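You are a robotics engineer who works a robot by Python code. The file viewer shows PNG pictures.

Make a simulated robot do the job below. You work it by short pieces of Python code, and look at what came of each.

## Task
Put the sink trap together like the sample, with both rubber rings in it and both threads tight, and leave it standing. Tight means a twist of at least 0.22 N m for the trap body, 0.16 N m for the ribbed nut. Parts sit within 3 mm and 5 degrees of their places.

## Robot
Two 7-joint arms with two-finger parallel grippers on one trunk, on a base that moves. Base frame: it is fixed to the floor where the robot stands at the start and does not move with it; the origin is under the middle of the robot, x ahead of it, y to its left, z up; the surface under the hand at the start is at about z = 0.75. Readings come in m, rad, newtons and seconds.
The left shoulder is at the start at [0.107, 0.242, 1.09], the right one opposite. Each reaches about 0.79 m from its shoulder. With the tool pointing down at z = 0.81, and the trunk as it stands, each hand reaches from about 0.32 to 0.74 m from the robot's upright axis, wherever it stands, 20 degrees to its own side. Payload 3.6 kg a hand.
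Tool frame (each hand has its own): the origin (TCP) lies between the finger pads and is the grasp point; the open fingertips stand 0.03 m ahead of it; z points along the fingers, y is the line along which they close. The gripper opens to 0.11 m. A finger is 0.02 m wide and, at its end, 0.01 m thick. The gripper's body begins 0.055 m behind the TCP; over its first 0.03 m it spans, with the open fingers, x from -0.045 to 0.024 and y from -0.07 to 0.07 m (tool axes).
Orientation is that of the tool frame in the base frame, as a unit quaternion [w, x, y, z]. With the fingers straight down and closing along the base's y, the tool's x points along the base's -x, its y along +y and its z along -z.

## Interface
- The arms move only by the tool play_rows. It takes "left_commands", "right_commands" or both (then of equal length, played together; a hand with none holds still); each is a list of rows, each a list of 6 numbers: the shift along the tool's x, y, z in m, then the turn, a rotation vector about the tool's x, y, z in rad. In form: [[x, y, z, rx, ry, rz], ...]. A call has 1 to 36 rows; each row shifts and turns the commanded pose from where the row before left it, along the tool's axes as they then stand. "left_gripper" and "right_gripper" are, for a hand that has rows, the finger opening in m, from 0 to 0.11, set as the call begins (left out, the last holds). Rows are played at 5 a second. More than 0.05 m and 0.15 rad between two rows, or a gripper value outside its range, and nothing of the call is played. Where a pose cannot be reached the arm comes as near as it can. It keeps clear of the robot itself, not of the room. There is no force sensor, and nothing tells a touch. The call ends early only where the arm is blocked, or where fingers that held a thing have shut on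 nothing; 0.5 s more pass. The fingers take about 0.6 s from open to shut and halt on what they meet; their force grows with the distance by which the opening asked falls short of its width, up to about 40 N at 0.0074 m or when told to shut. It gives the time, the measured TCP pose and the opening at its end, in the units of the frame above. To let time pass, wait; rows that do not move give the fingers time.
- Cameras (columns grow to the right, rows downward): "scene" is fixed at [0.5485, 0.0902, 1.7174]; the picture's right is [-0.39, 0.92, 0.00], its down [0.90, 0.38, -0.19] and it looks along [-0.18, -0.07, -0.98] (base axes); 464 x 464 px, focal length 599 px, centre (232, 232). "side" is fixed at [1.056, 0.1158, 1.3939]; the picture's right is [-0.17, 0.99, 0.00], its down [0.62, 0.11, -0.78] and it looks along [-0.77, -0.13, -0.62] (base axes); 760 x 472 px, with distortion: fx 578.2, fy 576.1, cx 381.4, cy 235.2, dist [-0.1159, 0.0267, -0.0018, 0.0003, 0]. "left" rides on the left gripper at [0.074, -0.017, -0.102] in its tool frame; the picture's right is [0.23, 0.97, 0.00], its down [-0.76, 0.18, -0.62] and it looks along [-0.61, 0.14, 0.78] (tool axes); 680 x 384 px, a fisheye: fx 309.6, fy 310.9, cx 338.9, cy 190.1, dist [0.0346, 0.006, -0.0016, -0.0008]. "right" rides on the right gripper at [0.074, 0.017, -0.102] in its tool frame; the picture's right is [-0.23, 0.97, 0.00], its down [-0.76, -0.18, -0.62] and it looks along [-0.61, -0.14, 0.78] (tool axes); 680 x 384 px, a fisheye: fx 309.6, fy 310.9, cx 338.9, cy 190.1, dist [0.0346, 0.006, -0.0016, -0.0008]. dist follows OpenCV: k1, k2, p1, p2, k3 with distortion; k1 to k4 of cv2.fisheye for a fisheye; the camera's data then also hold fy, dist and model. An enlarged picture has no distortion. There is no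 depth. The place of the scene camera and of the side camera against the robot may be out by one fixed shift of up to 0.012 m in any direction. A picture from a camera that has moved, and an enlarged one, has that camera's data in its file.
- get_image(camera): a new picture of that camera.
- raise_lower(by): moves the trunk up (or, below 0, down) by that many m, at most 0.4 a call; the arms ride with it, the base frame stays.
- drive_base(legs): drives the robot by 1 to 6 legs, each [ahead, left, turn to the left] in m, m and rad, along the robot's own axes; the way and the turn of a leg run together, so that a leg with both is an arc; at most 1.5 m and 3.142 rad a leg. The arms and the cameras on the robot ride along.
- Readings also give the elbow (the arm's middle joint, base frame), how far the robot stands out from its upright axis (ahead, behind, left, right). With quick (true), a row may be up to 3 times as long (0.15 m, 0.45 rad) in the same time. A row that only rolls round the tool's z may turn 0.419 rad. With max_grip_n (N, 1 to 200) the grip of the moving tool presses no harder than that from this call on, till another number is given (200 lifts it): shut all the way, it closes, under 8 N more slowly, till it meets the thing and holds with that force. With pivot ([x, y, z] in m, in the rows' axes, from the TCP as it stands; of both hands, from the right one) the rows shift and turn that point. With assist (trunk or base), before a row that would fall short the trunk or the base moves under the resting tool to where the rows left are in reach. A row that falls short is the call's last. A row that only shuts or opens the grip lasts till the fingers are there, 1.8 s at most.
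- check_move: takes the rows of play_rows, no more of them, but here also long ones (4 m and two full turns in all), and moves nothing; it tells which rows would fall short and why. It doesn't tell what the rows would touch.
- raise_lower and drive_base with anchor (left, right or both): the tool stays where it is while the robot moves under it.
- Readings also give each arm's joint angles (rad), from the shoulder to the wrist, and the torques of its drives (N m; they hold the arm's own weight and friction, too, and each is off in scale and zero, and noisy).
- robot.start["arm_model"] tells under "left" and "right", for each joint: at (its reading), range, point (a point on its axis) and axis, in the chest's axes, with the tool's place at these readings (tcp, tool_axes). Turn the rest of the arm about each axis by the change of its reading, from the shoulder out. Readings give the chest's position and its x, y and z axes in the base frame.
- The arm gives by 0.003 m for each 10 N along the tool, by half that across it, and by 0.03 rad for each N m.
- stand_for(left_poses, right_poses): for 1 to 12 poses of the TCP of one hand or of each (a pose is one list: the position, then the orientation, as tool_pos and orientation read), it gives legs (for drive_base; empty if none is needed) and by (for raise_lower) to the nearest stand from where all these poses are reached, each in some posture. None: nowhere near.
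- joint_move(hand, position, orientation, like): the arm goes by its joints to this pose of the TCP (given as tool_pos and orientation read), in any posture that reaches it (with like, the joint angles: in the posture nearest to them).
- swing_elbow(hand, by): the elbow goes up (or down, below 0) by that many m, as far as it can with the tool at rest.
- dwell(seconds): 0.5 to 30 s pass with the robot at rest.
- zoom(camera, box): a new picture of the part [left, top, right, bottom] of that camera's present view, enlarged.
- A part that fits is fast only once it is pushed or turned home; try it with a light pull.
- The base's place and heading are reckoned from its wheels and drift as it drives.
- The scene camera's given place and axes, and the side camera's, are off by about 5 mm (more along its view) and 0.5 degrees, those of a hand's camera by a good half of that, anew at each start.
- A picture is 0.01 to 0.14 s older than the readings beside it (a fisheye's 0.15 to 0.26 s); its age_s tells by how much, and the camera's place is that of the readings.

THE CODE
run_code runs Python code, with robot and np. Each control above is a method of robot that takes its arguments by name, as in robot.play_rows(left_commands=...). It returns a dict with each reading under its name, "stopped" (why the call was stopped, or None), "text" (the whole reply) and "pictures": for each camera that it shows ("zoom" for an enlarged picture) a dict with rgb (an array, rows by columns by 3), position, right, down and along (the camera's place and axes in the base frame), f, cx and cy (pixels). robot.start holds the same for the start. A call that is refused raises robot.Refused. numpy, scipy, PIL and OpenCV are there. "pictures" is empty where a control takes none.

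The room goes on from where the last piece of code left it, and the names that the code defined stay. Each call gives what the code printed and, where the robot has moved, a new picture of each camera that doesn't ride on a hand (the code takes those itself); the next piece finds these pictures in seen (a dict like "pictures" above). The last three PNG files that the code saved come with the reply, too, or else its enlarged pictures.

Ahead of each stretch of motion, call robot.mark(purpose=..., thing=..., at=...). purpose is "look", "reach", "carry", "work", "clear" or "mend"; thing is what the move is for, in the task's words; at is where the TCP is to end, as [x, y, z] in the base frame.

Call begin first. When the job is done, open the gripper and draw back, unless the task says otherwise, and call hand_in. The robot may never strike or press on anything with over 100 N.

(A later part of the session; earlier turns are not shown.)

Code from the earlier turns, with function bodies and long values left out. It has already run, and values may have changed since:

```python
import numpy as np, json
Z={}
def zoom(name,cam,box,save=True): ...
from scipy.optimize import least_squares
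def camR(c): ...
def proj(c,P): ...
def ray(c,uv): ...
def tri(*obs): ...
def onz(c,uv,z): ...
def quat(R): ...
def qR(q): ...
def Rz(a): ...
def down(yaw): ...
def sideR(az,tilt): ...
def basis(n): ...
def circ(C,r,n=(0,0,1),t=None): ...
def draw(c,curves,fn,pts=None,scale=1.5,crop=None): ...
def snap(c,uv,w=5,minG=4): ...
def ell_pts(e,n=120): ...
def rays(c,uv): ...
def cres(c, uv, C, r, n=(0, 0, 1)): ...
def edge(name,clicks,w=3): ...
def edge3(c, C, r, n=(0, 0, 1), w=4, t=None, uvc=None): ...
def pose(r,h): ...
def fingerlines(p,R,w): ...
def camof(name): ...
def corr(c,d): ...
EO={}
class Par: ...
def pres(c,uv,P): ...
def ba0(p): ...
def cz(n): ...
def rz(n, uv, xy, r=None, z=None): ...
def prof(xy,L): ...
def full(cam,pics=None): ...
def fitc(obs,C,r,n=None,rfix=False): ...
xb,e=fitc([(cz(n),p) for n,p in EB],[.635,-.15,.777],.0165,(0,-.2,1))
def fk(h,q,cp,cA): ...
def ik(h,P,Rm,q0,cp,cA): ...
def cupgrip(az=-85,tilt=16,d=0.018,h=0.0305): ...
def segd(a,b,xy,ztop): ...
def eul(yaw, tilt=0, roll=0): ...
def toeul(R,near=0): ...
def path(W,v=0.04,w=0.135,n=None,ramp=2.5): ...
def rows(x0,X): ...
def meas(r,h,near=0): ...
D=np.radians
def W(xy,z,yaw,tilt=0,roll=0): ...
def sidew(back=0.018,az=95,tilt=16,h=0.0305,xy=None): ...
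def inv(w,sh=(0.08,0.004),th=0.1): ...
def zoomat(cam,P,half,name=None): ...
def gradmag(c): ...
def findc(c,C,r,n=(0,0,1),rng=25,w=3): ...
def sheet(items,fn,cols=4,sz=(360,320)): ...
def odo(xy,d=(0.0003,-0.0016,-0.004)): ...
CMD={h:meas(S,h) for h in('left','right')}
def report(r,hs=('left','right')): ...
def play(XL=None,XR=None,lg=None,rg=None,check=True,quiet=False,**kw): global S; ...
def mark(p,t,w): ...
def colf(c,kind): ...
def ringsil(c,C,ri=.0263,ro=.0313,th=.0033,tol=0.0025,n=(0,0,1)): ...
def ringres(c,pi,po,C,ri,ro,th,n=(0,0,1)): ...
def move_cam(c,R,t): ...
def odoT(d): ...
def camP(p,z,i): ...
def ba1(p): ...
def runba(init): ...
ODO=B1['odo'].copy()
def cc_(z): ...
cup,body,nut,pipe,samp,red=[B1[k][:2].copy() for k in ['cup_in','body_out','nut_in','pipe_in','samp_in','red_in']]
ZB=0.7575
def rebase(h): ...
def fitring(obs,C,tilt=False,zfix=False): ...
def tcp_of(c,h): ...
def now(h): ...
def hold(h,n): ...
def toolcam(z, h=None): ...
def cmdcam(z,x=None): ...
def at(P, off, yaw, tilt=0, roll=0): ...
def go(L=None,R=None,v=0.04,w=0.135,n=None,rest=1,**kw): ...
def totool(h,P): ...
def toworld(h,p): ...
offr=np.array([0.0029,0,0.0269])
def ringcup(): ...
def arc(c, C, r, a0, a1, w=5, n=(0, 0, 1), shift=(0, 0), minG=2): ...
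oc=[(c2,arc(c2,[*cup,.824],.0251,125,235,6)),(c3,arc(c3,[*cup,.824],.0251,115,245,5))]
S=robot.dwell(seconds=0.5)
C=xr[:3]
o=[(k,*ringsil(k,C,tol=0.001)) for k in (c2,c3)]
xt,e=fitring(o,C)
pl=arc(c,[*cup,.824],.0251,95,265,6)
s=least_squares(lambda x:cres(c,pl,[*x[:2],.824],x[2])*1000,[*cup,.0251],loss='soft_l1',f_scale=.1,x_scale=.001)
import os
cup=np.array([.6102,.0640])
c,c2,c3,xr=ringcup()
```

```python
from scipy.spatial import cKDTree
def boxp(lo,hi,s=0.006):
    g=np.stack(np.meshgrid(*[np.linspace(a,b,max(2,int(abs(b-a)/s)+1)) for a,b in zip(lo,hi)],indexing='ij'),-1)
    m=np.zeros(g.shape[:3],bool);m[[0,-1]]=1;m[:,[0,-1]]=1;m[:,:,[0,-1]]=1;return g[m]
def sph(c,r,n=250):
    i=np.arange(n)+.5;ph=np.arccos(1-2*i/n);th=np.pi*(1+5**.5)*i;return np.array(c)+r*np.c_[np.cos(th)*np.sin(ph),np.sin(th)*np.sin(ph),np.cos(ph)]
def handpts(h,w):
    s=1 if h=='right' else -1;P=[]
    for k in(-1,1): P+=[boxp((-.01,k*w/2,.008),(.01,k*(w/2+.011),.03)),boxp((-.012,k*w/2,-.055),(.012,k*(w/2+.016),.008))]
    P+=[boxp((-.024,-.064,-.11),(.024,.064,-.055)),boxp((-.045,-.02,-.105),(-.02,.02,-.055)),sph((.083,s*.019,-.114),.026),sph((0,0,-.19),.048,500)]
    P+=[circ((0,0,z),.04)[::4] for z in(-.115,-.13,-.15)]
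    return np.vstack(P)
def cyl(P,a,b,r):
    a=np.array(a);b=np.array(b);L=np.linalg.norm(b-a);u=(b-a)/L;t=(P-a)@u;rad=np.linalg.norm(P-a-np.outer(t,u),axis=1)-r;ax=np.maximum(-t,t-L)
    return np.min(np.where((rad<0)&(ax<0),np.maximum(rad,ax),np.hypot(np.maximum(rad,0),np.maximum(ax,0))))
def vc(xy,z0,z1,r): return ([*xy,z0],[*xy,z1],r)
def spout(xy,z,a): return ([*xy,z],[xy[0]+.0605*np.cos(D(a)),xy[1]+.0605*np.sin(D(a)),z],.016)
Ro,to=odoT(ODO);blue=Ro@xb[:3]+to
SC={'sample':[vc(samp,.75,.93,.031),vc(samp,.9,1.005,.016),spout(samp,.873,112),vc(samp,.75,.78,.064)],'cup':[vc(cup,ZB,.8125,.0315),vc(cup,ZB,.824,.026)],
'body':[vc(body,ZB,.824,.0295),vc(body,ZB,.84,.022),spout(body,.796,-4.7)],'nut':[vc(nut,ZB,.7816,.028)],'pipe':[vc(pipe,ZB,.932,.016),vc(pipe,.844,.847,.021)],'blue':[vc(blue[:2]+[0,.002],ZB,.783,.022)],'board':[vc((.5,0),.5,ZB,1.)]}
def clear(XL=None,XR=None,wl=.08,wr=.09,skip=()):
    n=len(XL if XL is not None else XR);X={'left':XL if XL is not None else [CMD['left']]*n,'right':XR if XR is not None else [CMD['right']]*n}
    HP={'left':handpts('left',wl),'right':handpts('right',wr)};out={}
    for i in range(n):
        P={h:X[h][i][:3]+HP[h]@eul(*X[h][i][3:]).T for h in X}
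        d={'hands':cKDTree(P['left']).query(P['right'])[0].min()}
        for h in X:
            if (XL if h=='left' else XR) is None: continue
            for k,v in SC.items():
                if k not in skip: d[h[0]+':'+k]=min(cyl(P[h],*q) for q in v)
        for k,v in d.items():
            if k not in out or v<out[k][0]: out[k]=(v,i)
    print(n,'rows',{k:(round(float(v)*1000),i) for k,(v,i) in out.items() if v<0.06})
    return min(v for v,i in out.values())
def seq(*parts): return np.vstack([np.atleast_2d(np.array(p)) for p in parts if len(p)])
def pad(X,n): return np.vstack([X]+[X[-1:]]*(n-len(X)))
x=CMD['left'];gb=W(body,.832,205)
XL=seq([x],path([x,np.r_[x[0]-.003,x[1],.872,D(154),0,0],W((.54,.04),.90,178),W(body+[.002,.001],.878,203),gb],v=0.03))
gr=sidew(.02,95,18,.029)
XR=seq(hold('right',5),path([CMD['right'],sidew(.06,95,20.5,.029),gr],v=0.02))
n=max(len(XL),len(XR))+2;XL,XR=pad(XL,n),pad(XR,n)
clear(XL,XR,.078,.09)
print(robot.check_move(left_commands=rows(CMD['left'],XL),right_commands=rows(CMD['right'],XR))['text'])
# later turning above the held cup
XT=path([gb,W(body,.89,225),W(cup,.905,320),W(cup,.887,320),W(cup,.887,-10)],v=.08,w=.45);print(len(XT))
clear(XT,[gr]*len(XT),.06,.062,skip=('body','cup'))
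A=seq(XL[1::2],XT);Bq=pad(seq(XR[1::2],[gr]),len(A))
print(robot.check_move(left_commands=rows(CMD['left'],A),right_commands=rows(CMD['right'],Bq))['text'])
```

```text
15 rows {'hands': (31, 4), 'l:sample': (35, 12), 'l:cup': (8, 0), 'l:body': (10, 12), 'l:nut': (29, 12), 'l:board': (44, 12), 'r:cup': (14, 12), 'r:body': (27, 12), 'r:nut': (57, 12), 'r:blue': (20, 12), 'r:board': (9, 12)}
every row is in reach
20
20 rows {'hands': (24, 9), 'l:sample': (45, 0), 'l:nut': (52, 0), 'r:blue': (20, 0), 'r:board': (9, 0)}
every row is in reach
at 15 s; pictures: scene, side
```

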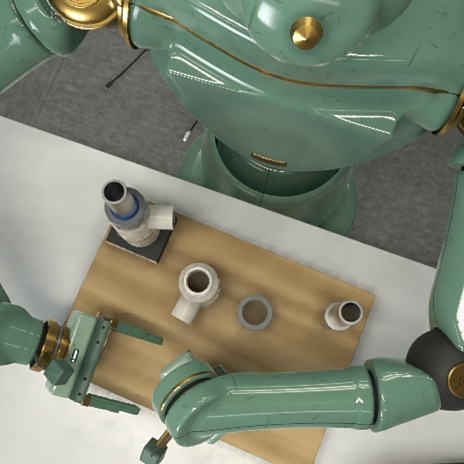

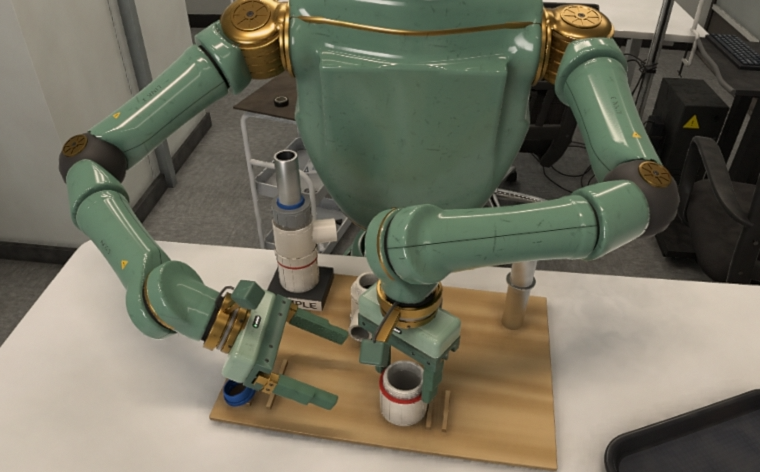

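```python
mark('clear','red rubber ring',CMD['left'])
play(XL=hold('left',1),lg=0.078,check=False)
assert S['left_gripper_width']>0.074
mark('reach','trap body (left hand) and cup (right hand)',gb)
XL=path([x,np.r_[x[0]-.002,x[1],.872,D(154),0,0],W((.54,.04),.90,178),W(body+[.002,.001],.878,203),gb],v=0.026)
XR=seq(hold('right',5),path([CMD['right'],sidew(.06,95,20.5,.029),gr],v=0.017))
n=max(len(XL),len(XR))+2;XL,XR=pad(XL,n),pad(XR,n)
assert clear(XL,XR,.078,.09)>0.005
play(XL,XR)
z=zoomat('left',[*body,.82],0.06);c=cmdcam(z);draw(c,prof(body,[(.0206,.8401),(.0295,.824)]),'a.png',scale=1.3)
z=zoomat('right',[*cup,.80],0.06);c2=cmdcam(z);draw(c2,prof(cup,[(.0221,.824),(.0251,.824)]),'b.png',scale=1.3)
```

```text
t 15.2 stopped None
  left [0.6099 0.0648 0.8403] [150.   -0.2   0.2] err mm [ 2.2 -0.6  0.6] deg [-0.02 -0.17  0.19] w 0.0781
     q [1.566, 0.185, -1.417, 1.454, -2.501, 2.021, -0.054] tq [12.03, -2.0, 6.46, 1.23, 0.01, -0.02, -0.07] elbow [0.4654, 0.3148, 1.0169]
16 rows {'hands': (31, 3), 'l:sample': (35, 11), 'l:cup': (9, 0), 'l:body': (9, 11), 'l:nut': (29, 11), 'l:board': (44, 11), 'r:cup': (14, 12), 'r:body': (27, 13), 'r:nut': (57, 13), 'r:blue': (20, 13), 'r:board': (9, 13)}
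t 18.5 stopped None
  left [ 0.4673 -0.0042  0.8341] [205.    0.2  -0. ] err mm [ 1.9 -0.   2.1] deg [-0.04  0.22 -0.05] w 0.0781
     q [1.552, 0.091, -1.548, 1.869, -2.499, 2.023, 1.429] tq [9.96, -2.13, 6.33, 1.1, 0.02, 0.01, -0.09] elbow [0.4675, 0.2836, 1.0106]
  right [0.6129 0.046  0.7949] [-85.6  71.7   0.4] err mm [1.  0.9 2.2] deg [-0.6  -0.25  0.42] w 0.0903
     q [1.098, 0.56, -1.243, 1.456, -1.114, 0.836, -1.649] tq [14.57, 0.71, 8.32, 4.84, 0.52, -0.01, 0.11] elbow [0.4395, -0.3464, 0.9118]
at 19 s; pictures: scene, side, a.png, b.png
```

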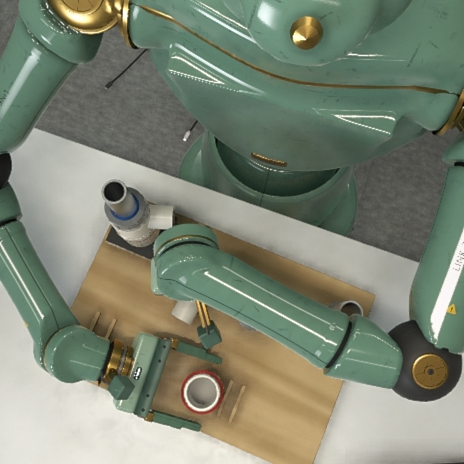

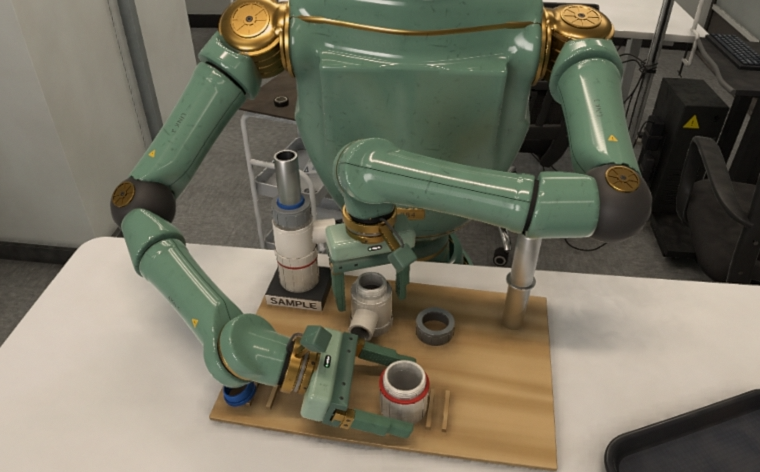

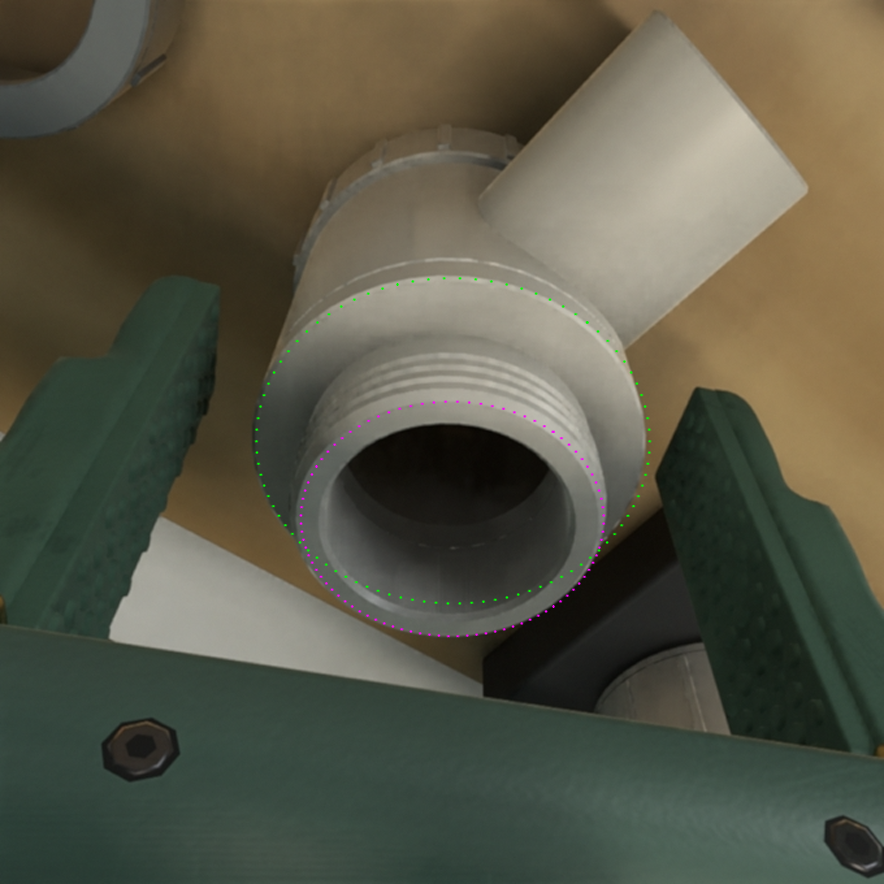

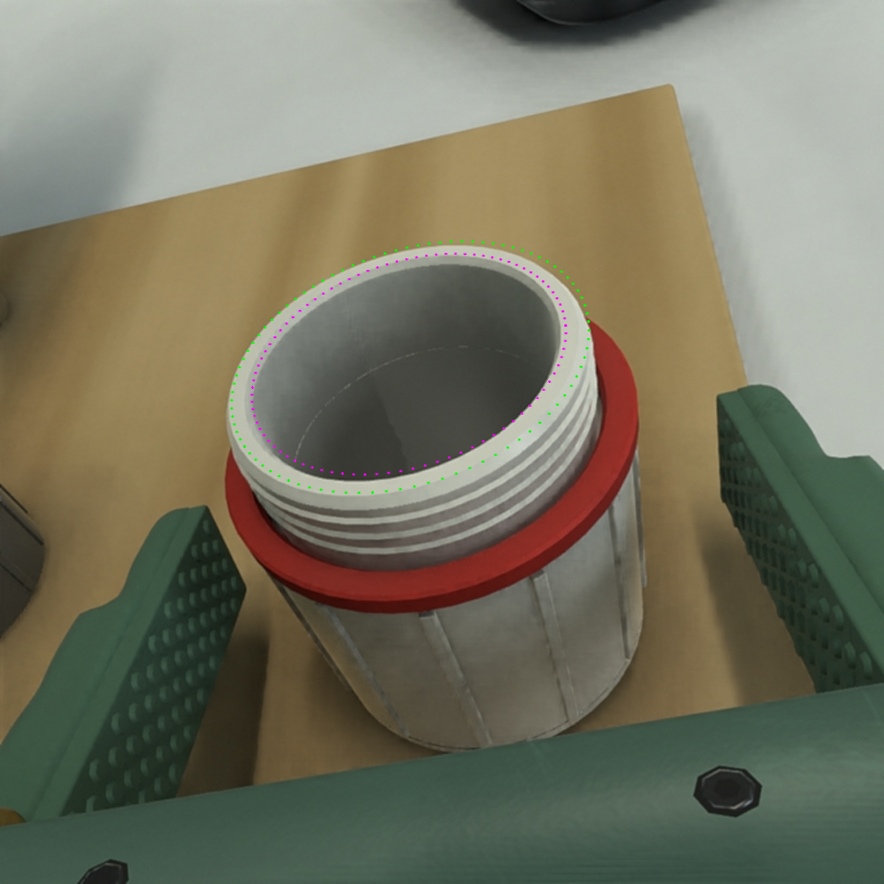

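```python
play(XL=hold('left',2),XR=hold('right',2),lg=0.0,rg=0.0,max_grip_n=35,check=False)
z=zoomat('left',[*body,.82],0.06);c=cmdcam(z);draw(c,prof(body,[(.0206,.8401),(.0295,.824)]),'a.png',scale=1.3)
z=zoomat('right',[*cup,.80],0.06);c2=cmdcam(z);draw(c2,prof(cup,[(.0221,.824),(.0251,.824)]),'b.png',scale=1.3)
o=[]
for cam in('scene','side'):
    k=cc_(zoomat(cam,[*cup,.81],0.05));o.append((k,findc(k,[*cup,.824],.0221,rng=12)))
print(fitc(o,[*cup,.824],.0221),'before',fitc([(cc_(Z[n]),p) for n,p in EO['cup_in'][:2]],[*cup,.824],.0221))
```

```text
t 19.9 stopped None
  left [ 0.4675 -0.0047  0.8343] [205.1   0.2   0.1] err mm [ 2.1 -0.5  2.3] deg [0.07 0.25 0.06] w 0.0582
     q [1.552, 0.089, -1.548, 1.866, -2.498, 2.023, 1.429] tq [9.28, -3.27, 5.9, 1.47, 0.18, -0.08, -0.06] elbow [0.4675, 0.2836, 1.0106]
  right [0.6127 0.0464 0.7936] [-84.8  71.9  -0.3] err mm [0.8 1.3 0.9] deg [ 0.19 -0.15 -0.26] w 0.0587
     q [1.094, 0.559, -1.239, 1.452, -1.112, 0.838, -1.658] tq [13.78, 0.66, 8.78, 3.93, 0.66, 0.02, 0.1] elbow [0.4406, -0.3441, 0.9165]
(array([0.6114, 0.0644, 0.8246, 0.0221]), np.float64(0.15114400953037593)) before (array([0.6101, 0.0638, 0.8242, 0.0222]), np.float64(0.19989948035380903))
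at 20 s; pictures: scene, side, a.png, b.png
```

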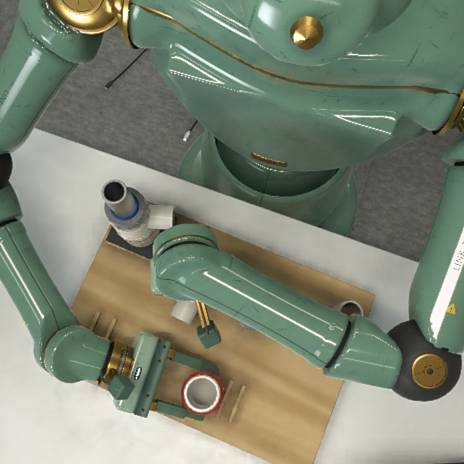

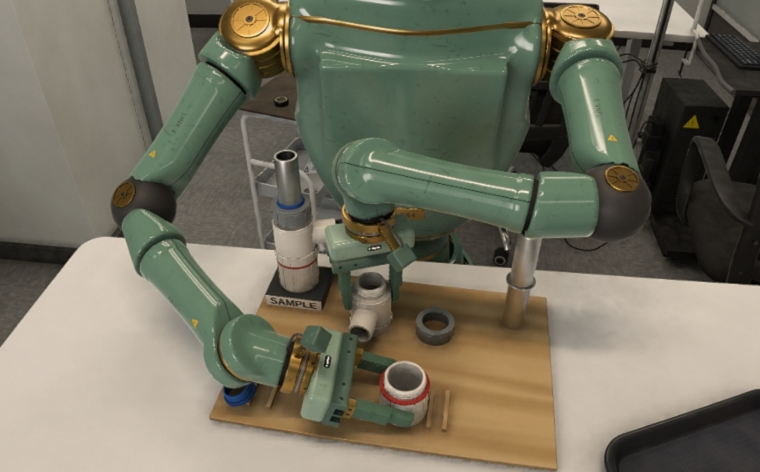

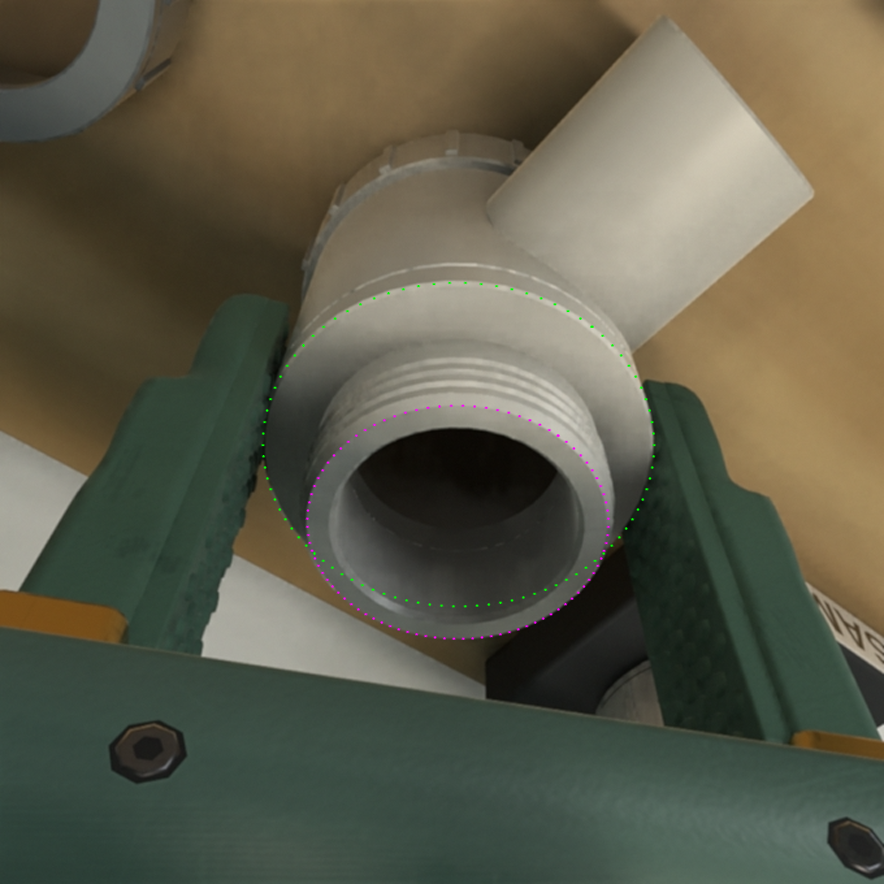

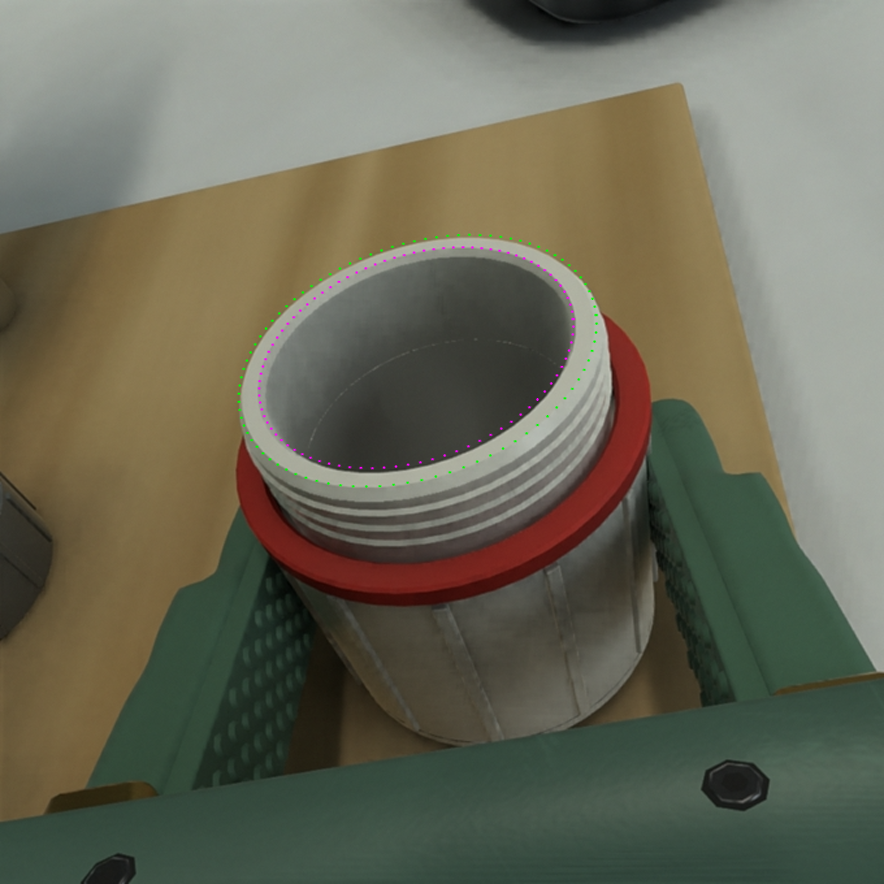

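```python
cup=np.array([.6115,.0646]);CMD['right'][:3]+=[.0010,.0006,.0005]
SC['cup']=[vc(cup,ZB,.8125,.0315),vc(cup,ZB,.824,.026)];SC.pop('body')
def cylp(a,b,r):
    a=np.array(a);b=np.array(b);return np.vstack([circ(a+(b-a)*t,r,b-a)[::6] for t in np.linspace(0,1,max(2,int(np.linalg.norm(b-a)/.007)))])
def heldclear(h,P,X,wo,skip=()):
    o='right' if h=='left' else 'left';T=cKDTree(CMD[o][:3]+handpts(o,wo)@eul(*CMD[o][3:]).T);out={}
    for i,x in enumerate(X):
        Q=x[:3]+P@eul(*x[3:]).T;d={'other':T.query(Q)[0].min()}
        for k,v in SC.items():
            if k not in skip and k!='board': d[k]=min(cyl(Q,*q) for q in v)
        for k,v in d.items():
            if k not in out or v<out[k][0]: out[k]=(v,i)
    print('held',{k:(round(float(v)*1000),i) for k,(v,i) in out.items() if v<0.06});return min(v for v,i in out.values())
PB=np.vstack([cylp(*q) for q in [vc(body,ZB,.824,.0315),spout(body,.796,-4.7)]]);PB=(PB-CMD['left'][:3])@eul(*CMD['left'][3:])
x=CMD['left']
XL=path([x,W(body+[.008,.012],.885,216),W((.55,.058),.922,270),W(cup-[.003,0],.916,316),W(cup,.9045,322)],v=0.028);XL=pad(XL,len(XL)+2)
a=clear(XL,None,.059,.059);b=heldclear('left',PB,XL,.059)
assert a>0.012 and b>0.004
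mark('carry','trap body',W(cup,.894,322))
play(XL)
z=zoomat('left',[*cup,.84],0.06);c=cmdcam(z);draw(c,prof(cup,[(.0311,.8124),(.0305,.83)]),'a.png',scale=1.3)
z=zoomat('right',[*cup,.825],0.06);c2=cmdcam(z);draw(c2,prof(cup,[(.0311,.8124),(.0305,.83)]),'b.png',scale=1.3)
z=zoomat('side',[*cup,.825],0.05);c3=cc_(z);draw(c3,prof(cup,[(.0311,.8124),(.0305,.83)]),'c.png',scale=1.5)
```

```text
20 rows {'hands': (47, 17), 'l:sample': (38, 0), 'l:cup': (51, 17), 'l:nut': (39, 0), 'l:board': (52, 0)}
held {'other': (20, 2), 'sample': (38, 0), 'cup': (8, 17), 'nut': (31, 1)}
t 24.0 stopped None
  left [0.6136 0.0636 0.9058] [321.8   0.    0. ] err mm [ 2.1 -1.   1.3] deg [-0.17  0.    0.  ] w 0.0582
     q [1.607, 0.157, -1.269, 1.449, -2.639, 2.278, 2.782] tq [12.43, -0.94, 6.53, 1.51, 0.06, 0.05, -0.14] elbow [0.4653, 0.3102, 1.0395]
at 24 s; pictures: scene, side, a.png, b.png, c.png
```

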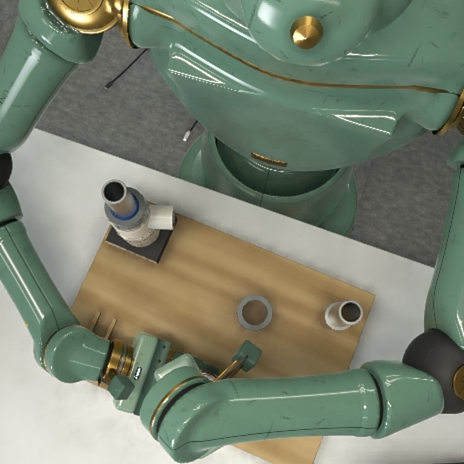

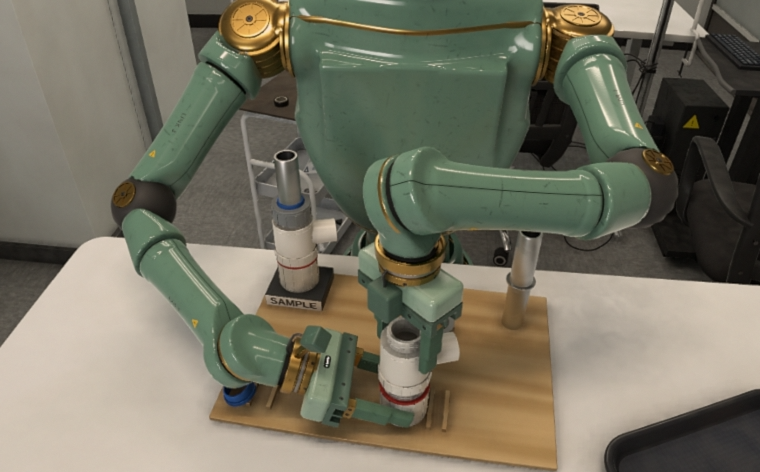

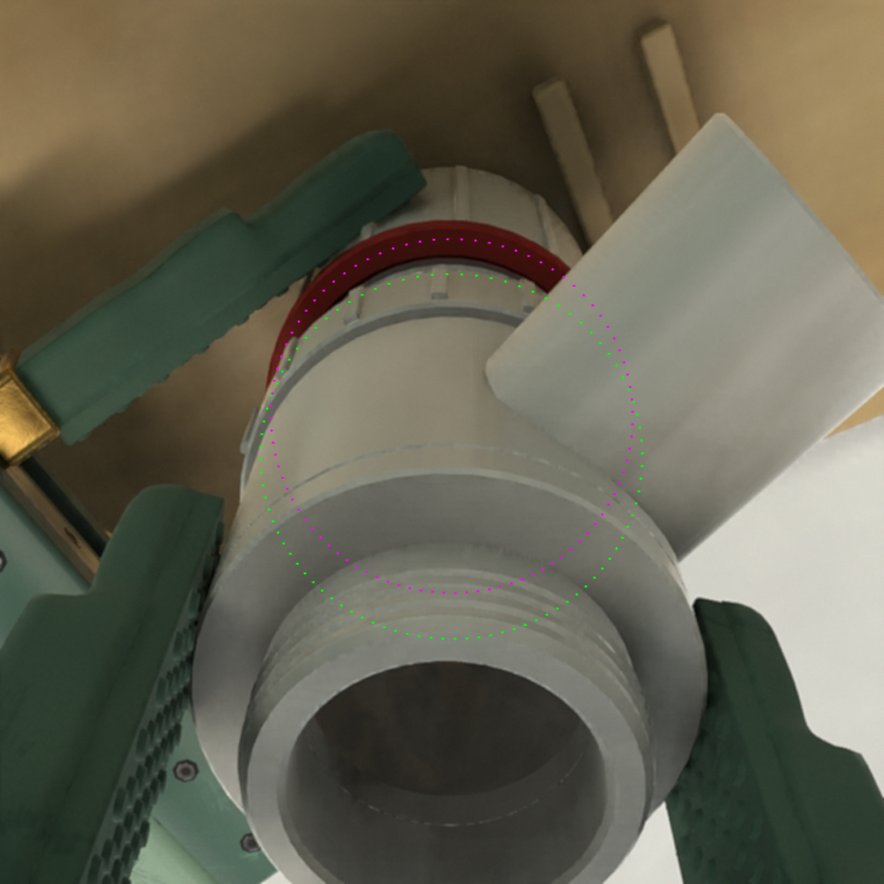

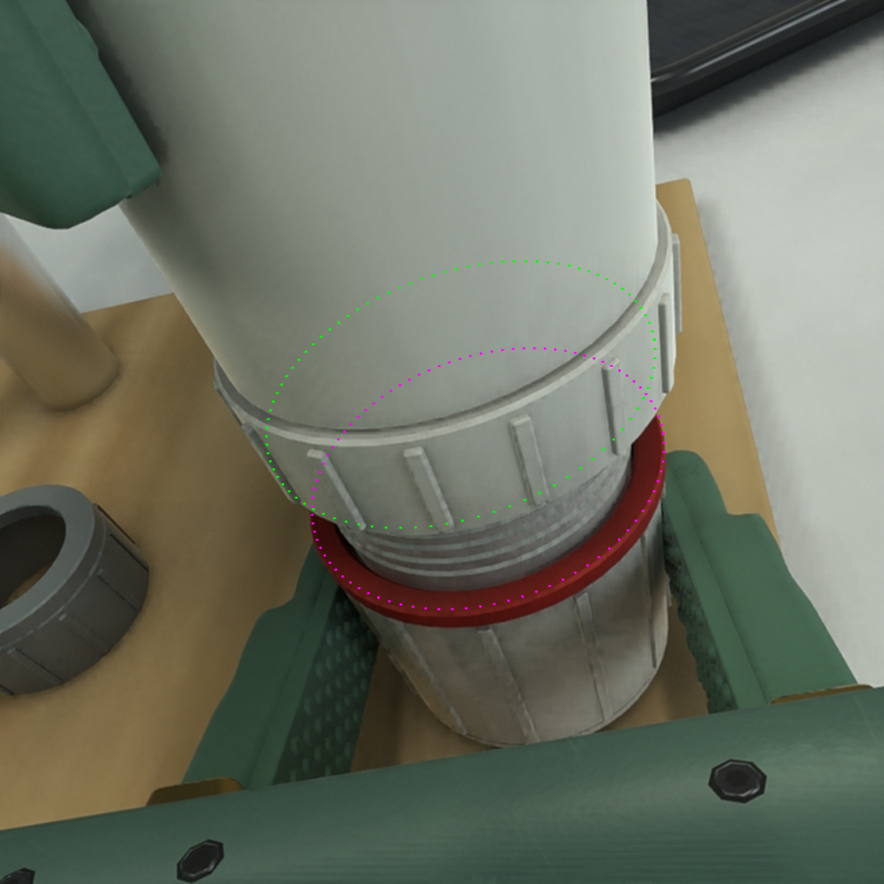

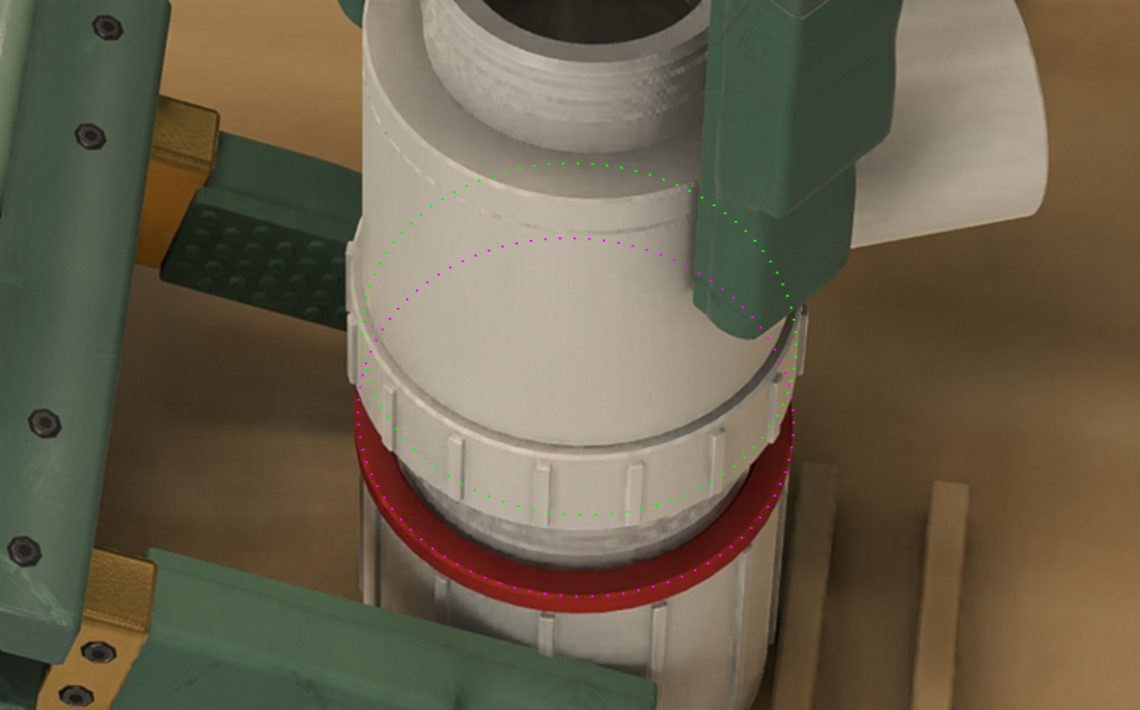

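```python
def sil(c,xy,r,z0,z1,side,w=8,n=25,minG=2):
    d=np.array(xy)-c['position'][:2];L=np.linalg.norm(d);a=np.arctan2(-d[1],-d[0])+side*np.arccos(r/L)
    P=np.c_[np.full(n,xy[0]+r*np.cos(a)),np.full(n,xy[1]+r*np.sin(a)),np.linspace(z0,z1,n)]
    return snap(c,proj(c,P),w,minG)   # side +1: right in an upright picture
def silres(c,p,xy,z0=0,k=(0,0)):
    d=rays(c,p);m=np.cross(d,[k[0],k[1],1]);m/=np.linalg.norm(m,axis=1)[:,None]
    return (c['position']-[xy[0],xy[1],z0])@m.T,m
def lateral(c,xy,r,zl,zr,w=8,name=''):
    pl,pr=sil(c,xy,r,*zl,-1,w),sil(c,xy,r,*zr,1,w)
    (a,ma),(b,mb)=silres(c,pl,xy),silres(c,pr,xy);m=(ma.mean(0)+mb.mean(0))/2
    off=(np.median(a)+np.median(b))/2/np.linalg.norm(m)
    print(name,'offset mm %.2f along'%(off*1000),(m/np.linalg.norm(m))[:2].round(2),'radius %.2f'%((np.median(b)-np.median(a))*500),'sd',(a.std()*1000).round(2),(b.std()*1000).round(2))
    return np.vstack([pl,pr])
p1=lateral(c2,cup+[.001,0],.0295,(.850,.868),(.850,.88),8,'R cam body (ref +1 x)')
p2=lateral(c2,cup,.030,(.765,.80),(.765,.80),4,'R cam cup')
z=zoomat('side',[*cup,.85],0.09);c3=cc_(z)
pt=findc(c3,[*cup,.9126],.0172,rng=8,w=2);
s=least_squares(lambda x:cres(c3,pt,[*x[:2],.9126],x[2])*1000,[*cup,.0172],loss='soft_l1',f_scale=.1,x_scale=.001);print('neck by side',s.x)
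pl=sil(c3,cup,.0295,.855,.89,-1,4);print('side left edge',np.median(silres(c3,pl,cup)[0]))
pc=sil(c3,cup,.030,.785,.803,-1,4);print('side cup left edge',np.median(silres(c3,pc,cup)[0]))
draw(c2,[],'a.png',pts=np.vstack([p1,p2]),scale=1.2);draw(c3,[],'b.png',pts=np.vstack([pt,pl,pc]),scale=2,crop=[200,0,560,473])
```

```text
R cam body (ref +1 x) offset mm 0.41 along [0.97 0.24] radius 30.14 sd 0.18 0.04
R cam cup offset mm -0.35 along [0.97 0.25] radius 30.28 sd 0.53 0.42
neck by side [0.6136 0.064  0.0173]
side left edge -0.0305080664919025
side cup left edge -0.0301075919815538
at 24 s; pictures: a.png, b.png
```

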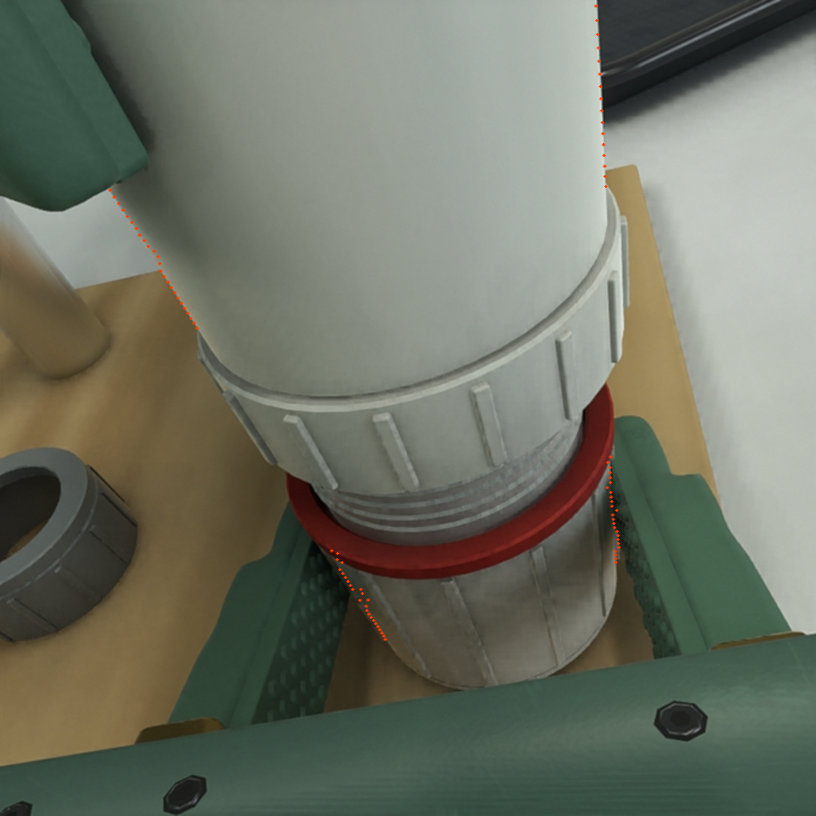

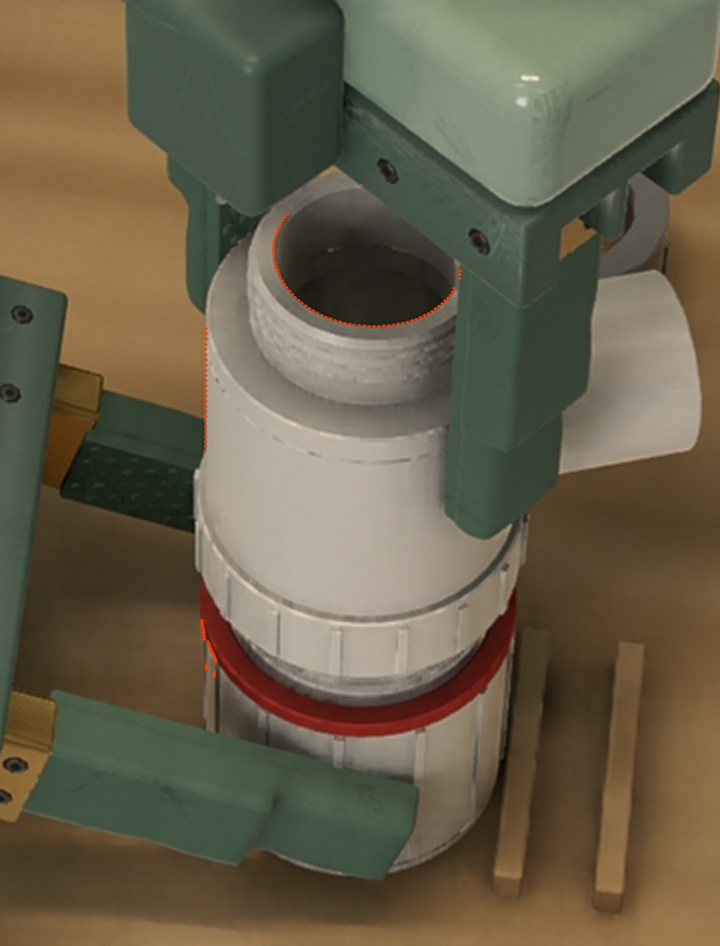

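```python
CMD['left'][:3]+=[.0018,-.0006,0]
def zfit(c,xy,r,z0,a0=-45,a1=45,w=5):
    p=arc(c,[*xy,z0],r,a0,a1,w);return np.median([rz(c,q,np.array(xy),r) for q in p]),p
OFFB=0.0745
go(L=[W(cup,.826+OFFB,322),W(cup,.820+OFFB,322)],v=0.003,rest=2)
def lookbody(zb):
    z=zoomat('right',[*cup,.82],0.05);c2=cmdcam(z);draw(c2,prof(cup,[(.0311,.8124),(.0315,zb),(.0315,zb+.017)]),'a.png',scale=1.3)
    lateral(c2,cup,.030,(zb+.02,zb+.035),(zb+.02,zb+.04),10,'R cam body')
    z=zoomat('side',[*cup,.85],0.07);c3=cc_(z);draw(c3,prof(cup,[(.0311,.8124),(.0315,zb),(.0172,zb+.0826)]),'b.png',scale=2,crop=[150,0,610,473])
    return c2,c3
c2,c3=lookbody(.820)
```

```text
t 25.7 stopped None
  left [0.6117 0.0647 0.8963] [321.7   0.1   0. ] err mm [0.2 0.1 1.8] deg [-0.28  0.11  0.04] w 0.0582
     q [1.587, 0.162, -1.272, 1.459, -2.646, 2.262, 2.793] tq [12.47, -1.5, 6.1, 1.54, 0.02, 0.12, -0.06] elbow [0.467, 0.3091, 1.03]
R cam body offset mm 0.12 along [0.97 0.25] radius 29.82 sd 0.03 0.25
at 26 s; pictures: scene, side, a.png, b.png
```

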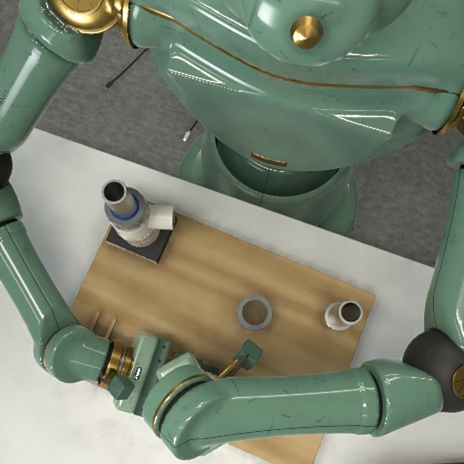

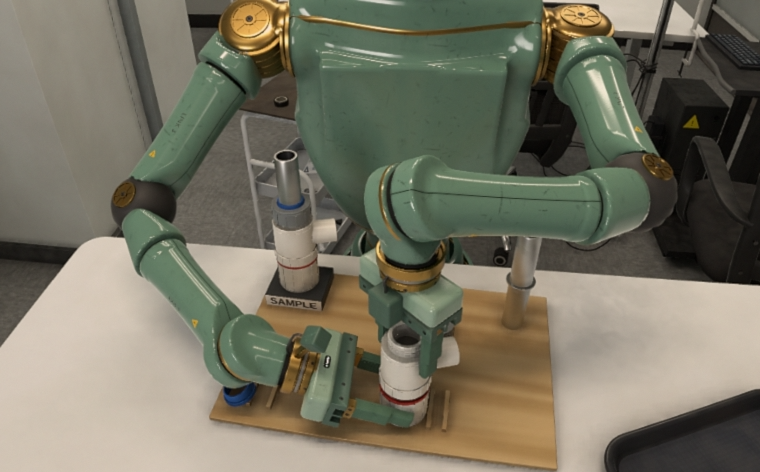

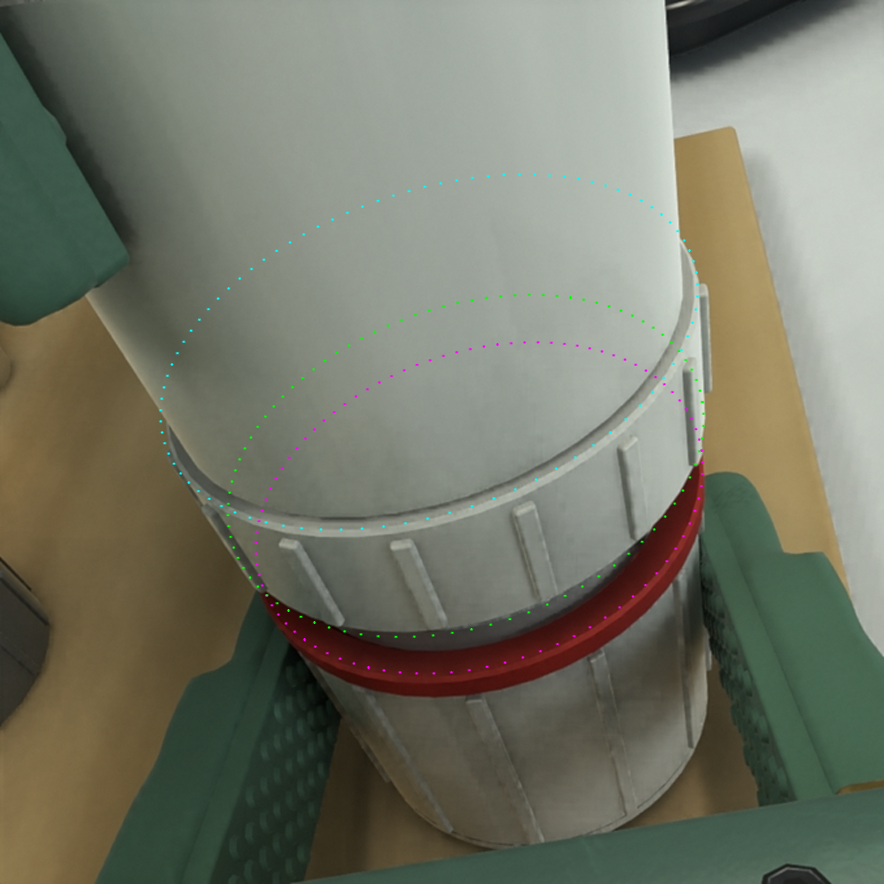

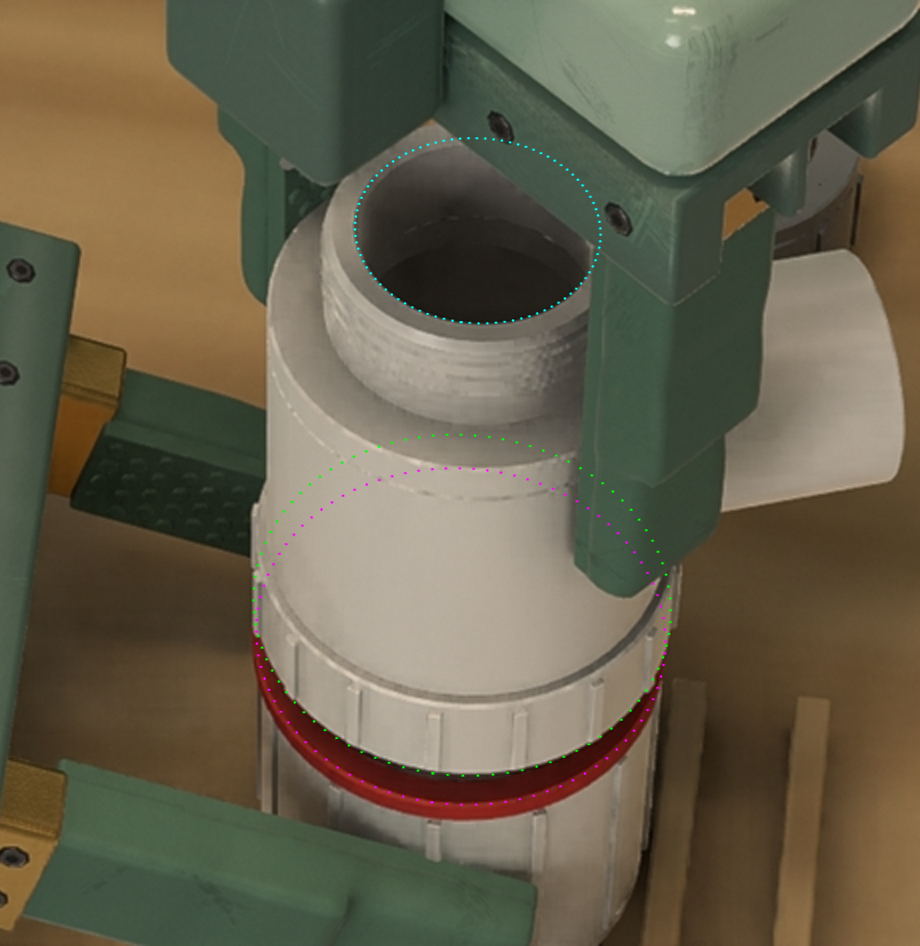

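```python
def necktop(z0,xy=None):
    xy=cup if xy is None else xy
    c3=cc_(zoomat('side',[*xy,z0],0.04));pt=findc(c3,[*xy,z0],.0172,rng=14,w=2)
    s=least_squares(lambda x:cres(c3,pt,[xy[0],x[0],x[1]],.0173)*1000,[xy[1],z0],loss='soft_l1',f_scale=.1,x_scale=.001);return s.x
print('before',necktop(.9026))
go(L=[W(cup,.816+OFFB,322)],v=0.003,rest=2)
print('after',necktop(.8996))
c2,c3=lookbody(.816)
```

```text
before [0.0645 0.9026]
t 27.0 stopped None
  left [0.6108 0.0652 0.8931] [321.7  -0.    0.1] err mm [-0.7  0.6  2.6] deg [-0.28 -0.04  0.11] w 0.0582
     q [1.58, 0.164, -1.271, 1.464, -2.649, 2.257, 2.796] tq [11.36, -1.14, 5.31, 1.59, 0.15, 0.55, -0.07] elbow [0.464, 0.308, 1.026]
after [0.0647 0.9012]
R cam body offset mm -0.38 along [0.97 0.26] radius 29.88 sd 0.08 0.39
at 27 s; pictures: scene, side, a.png, b.png
```

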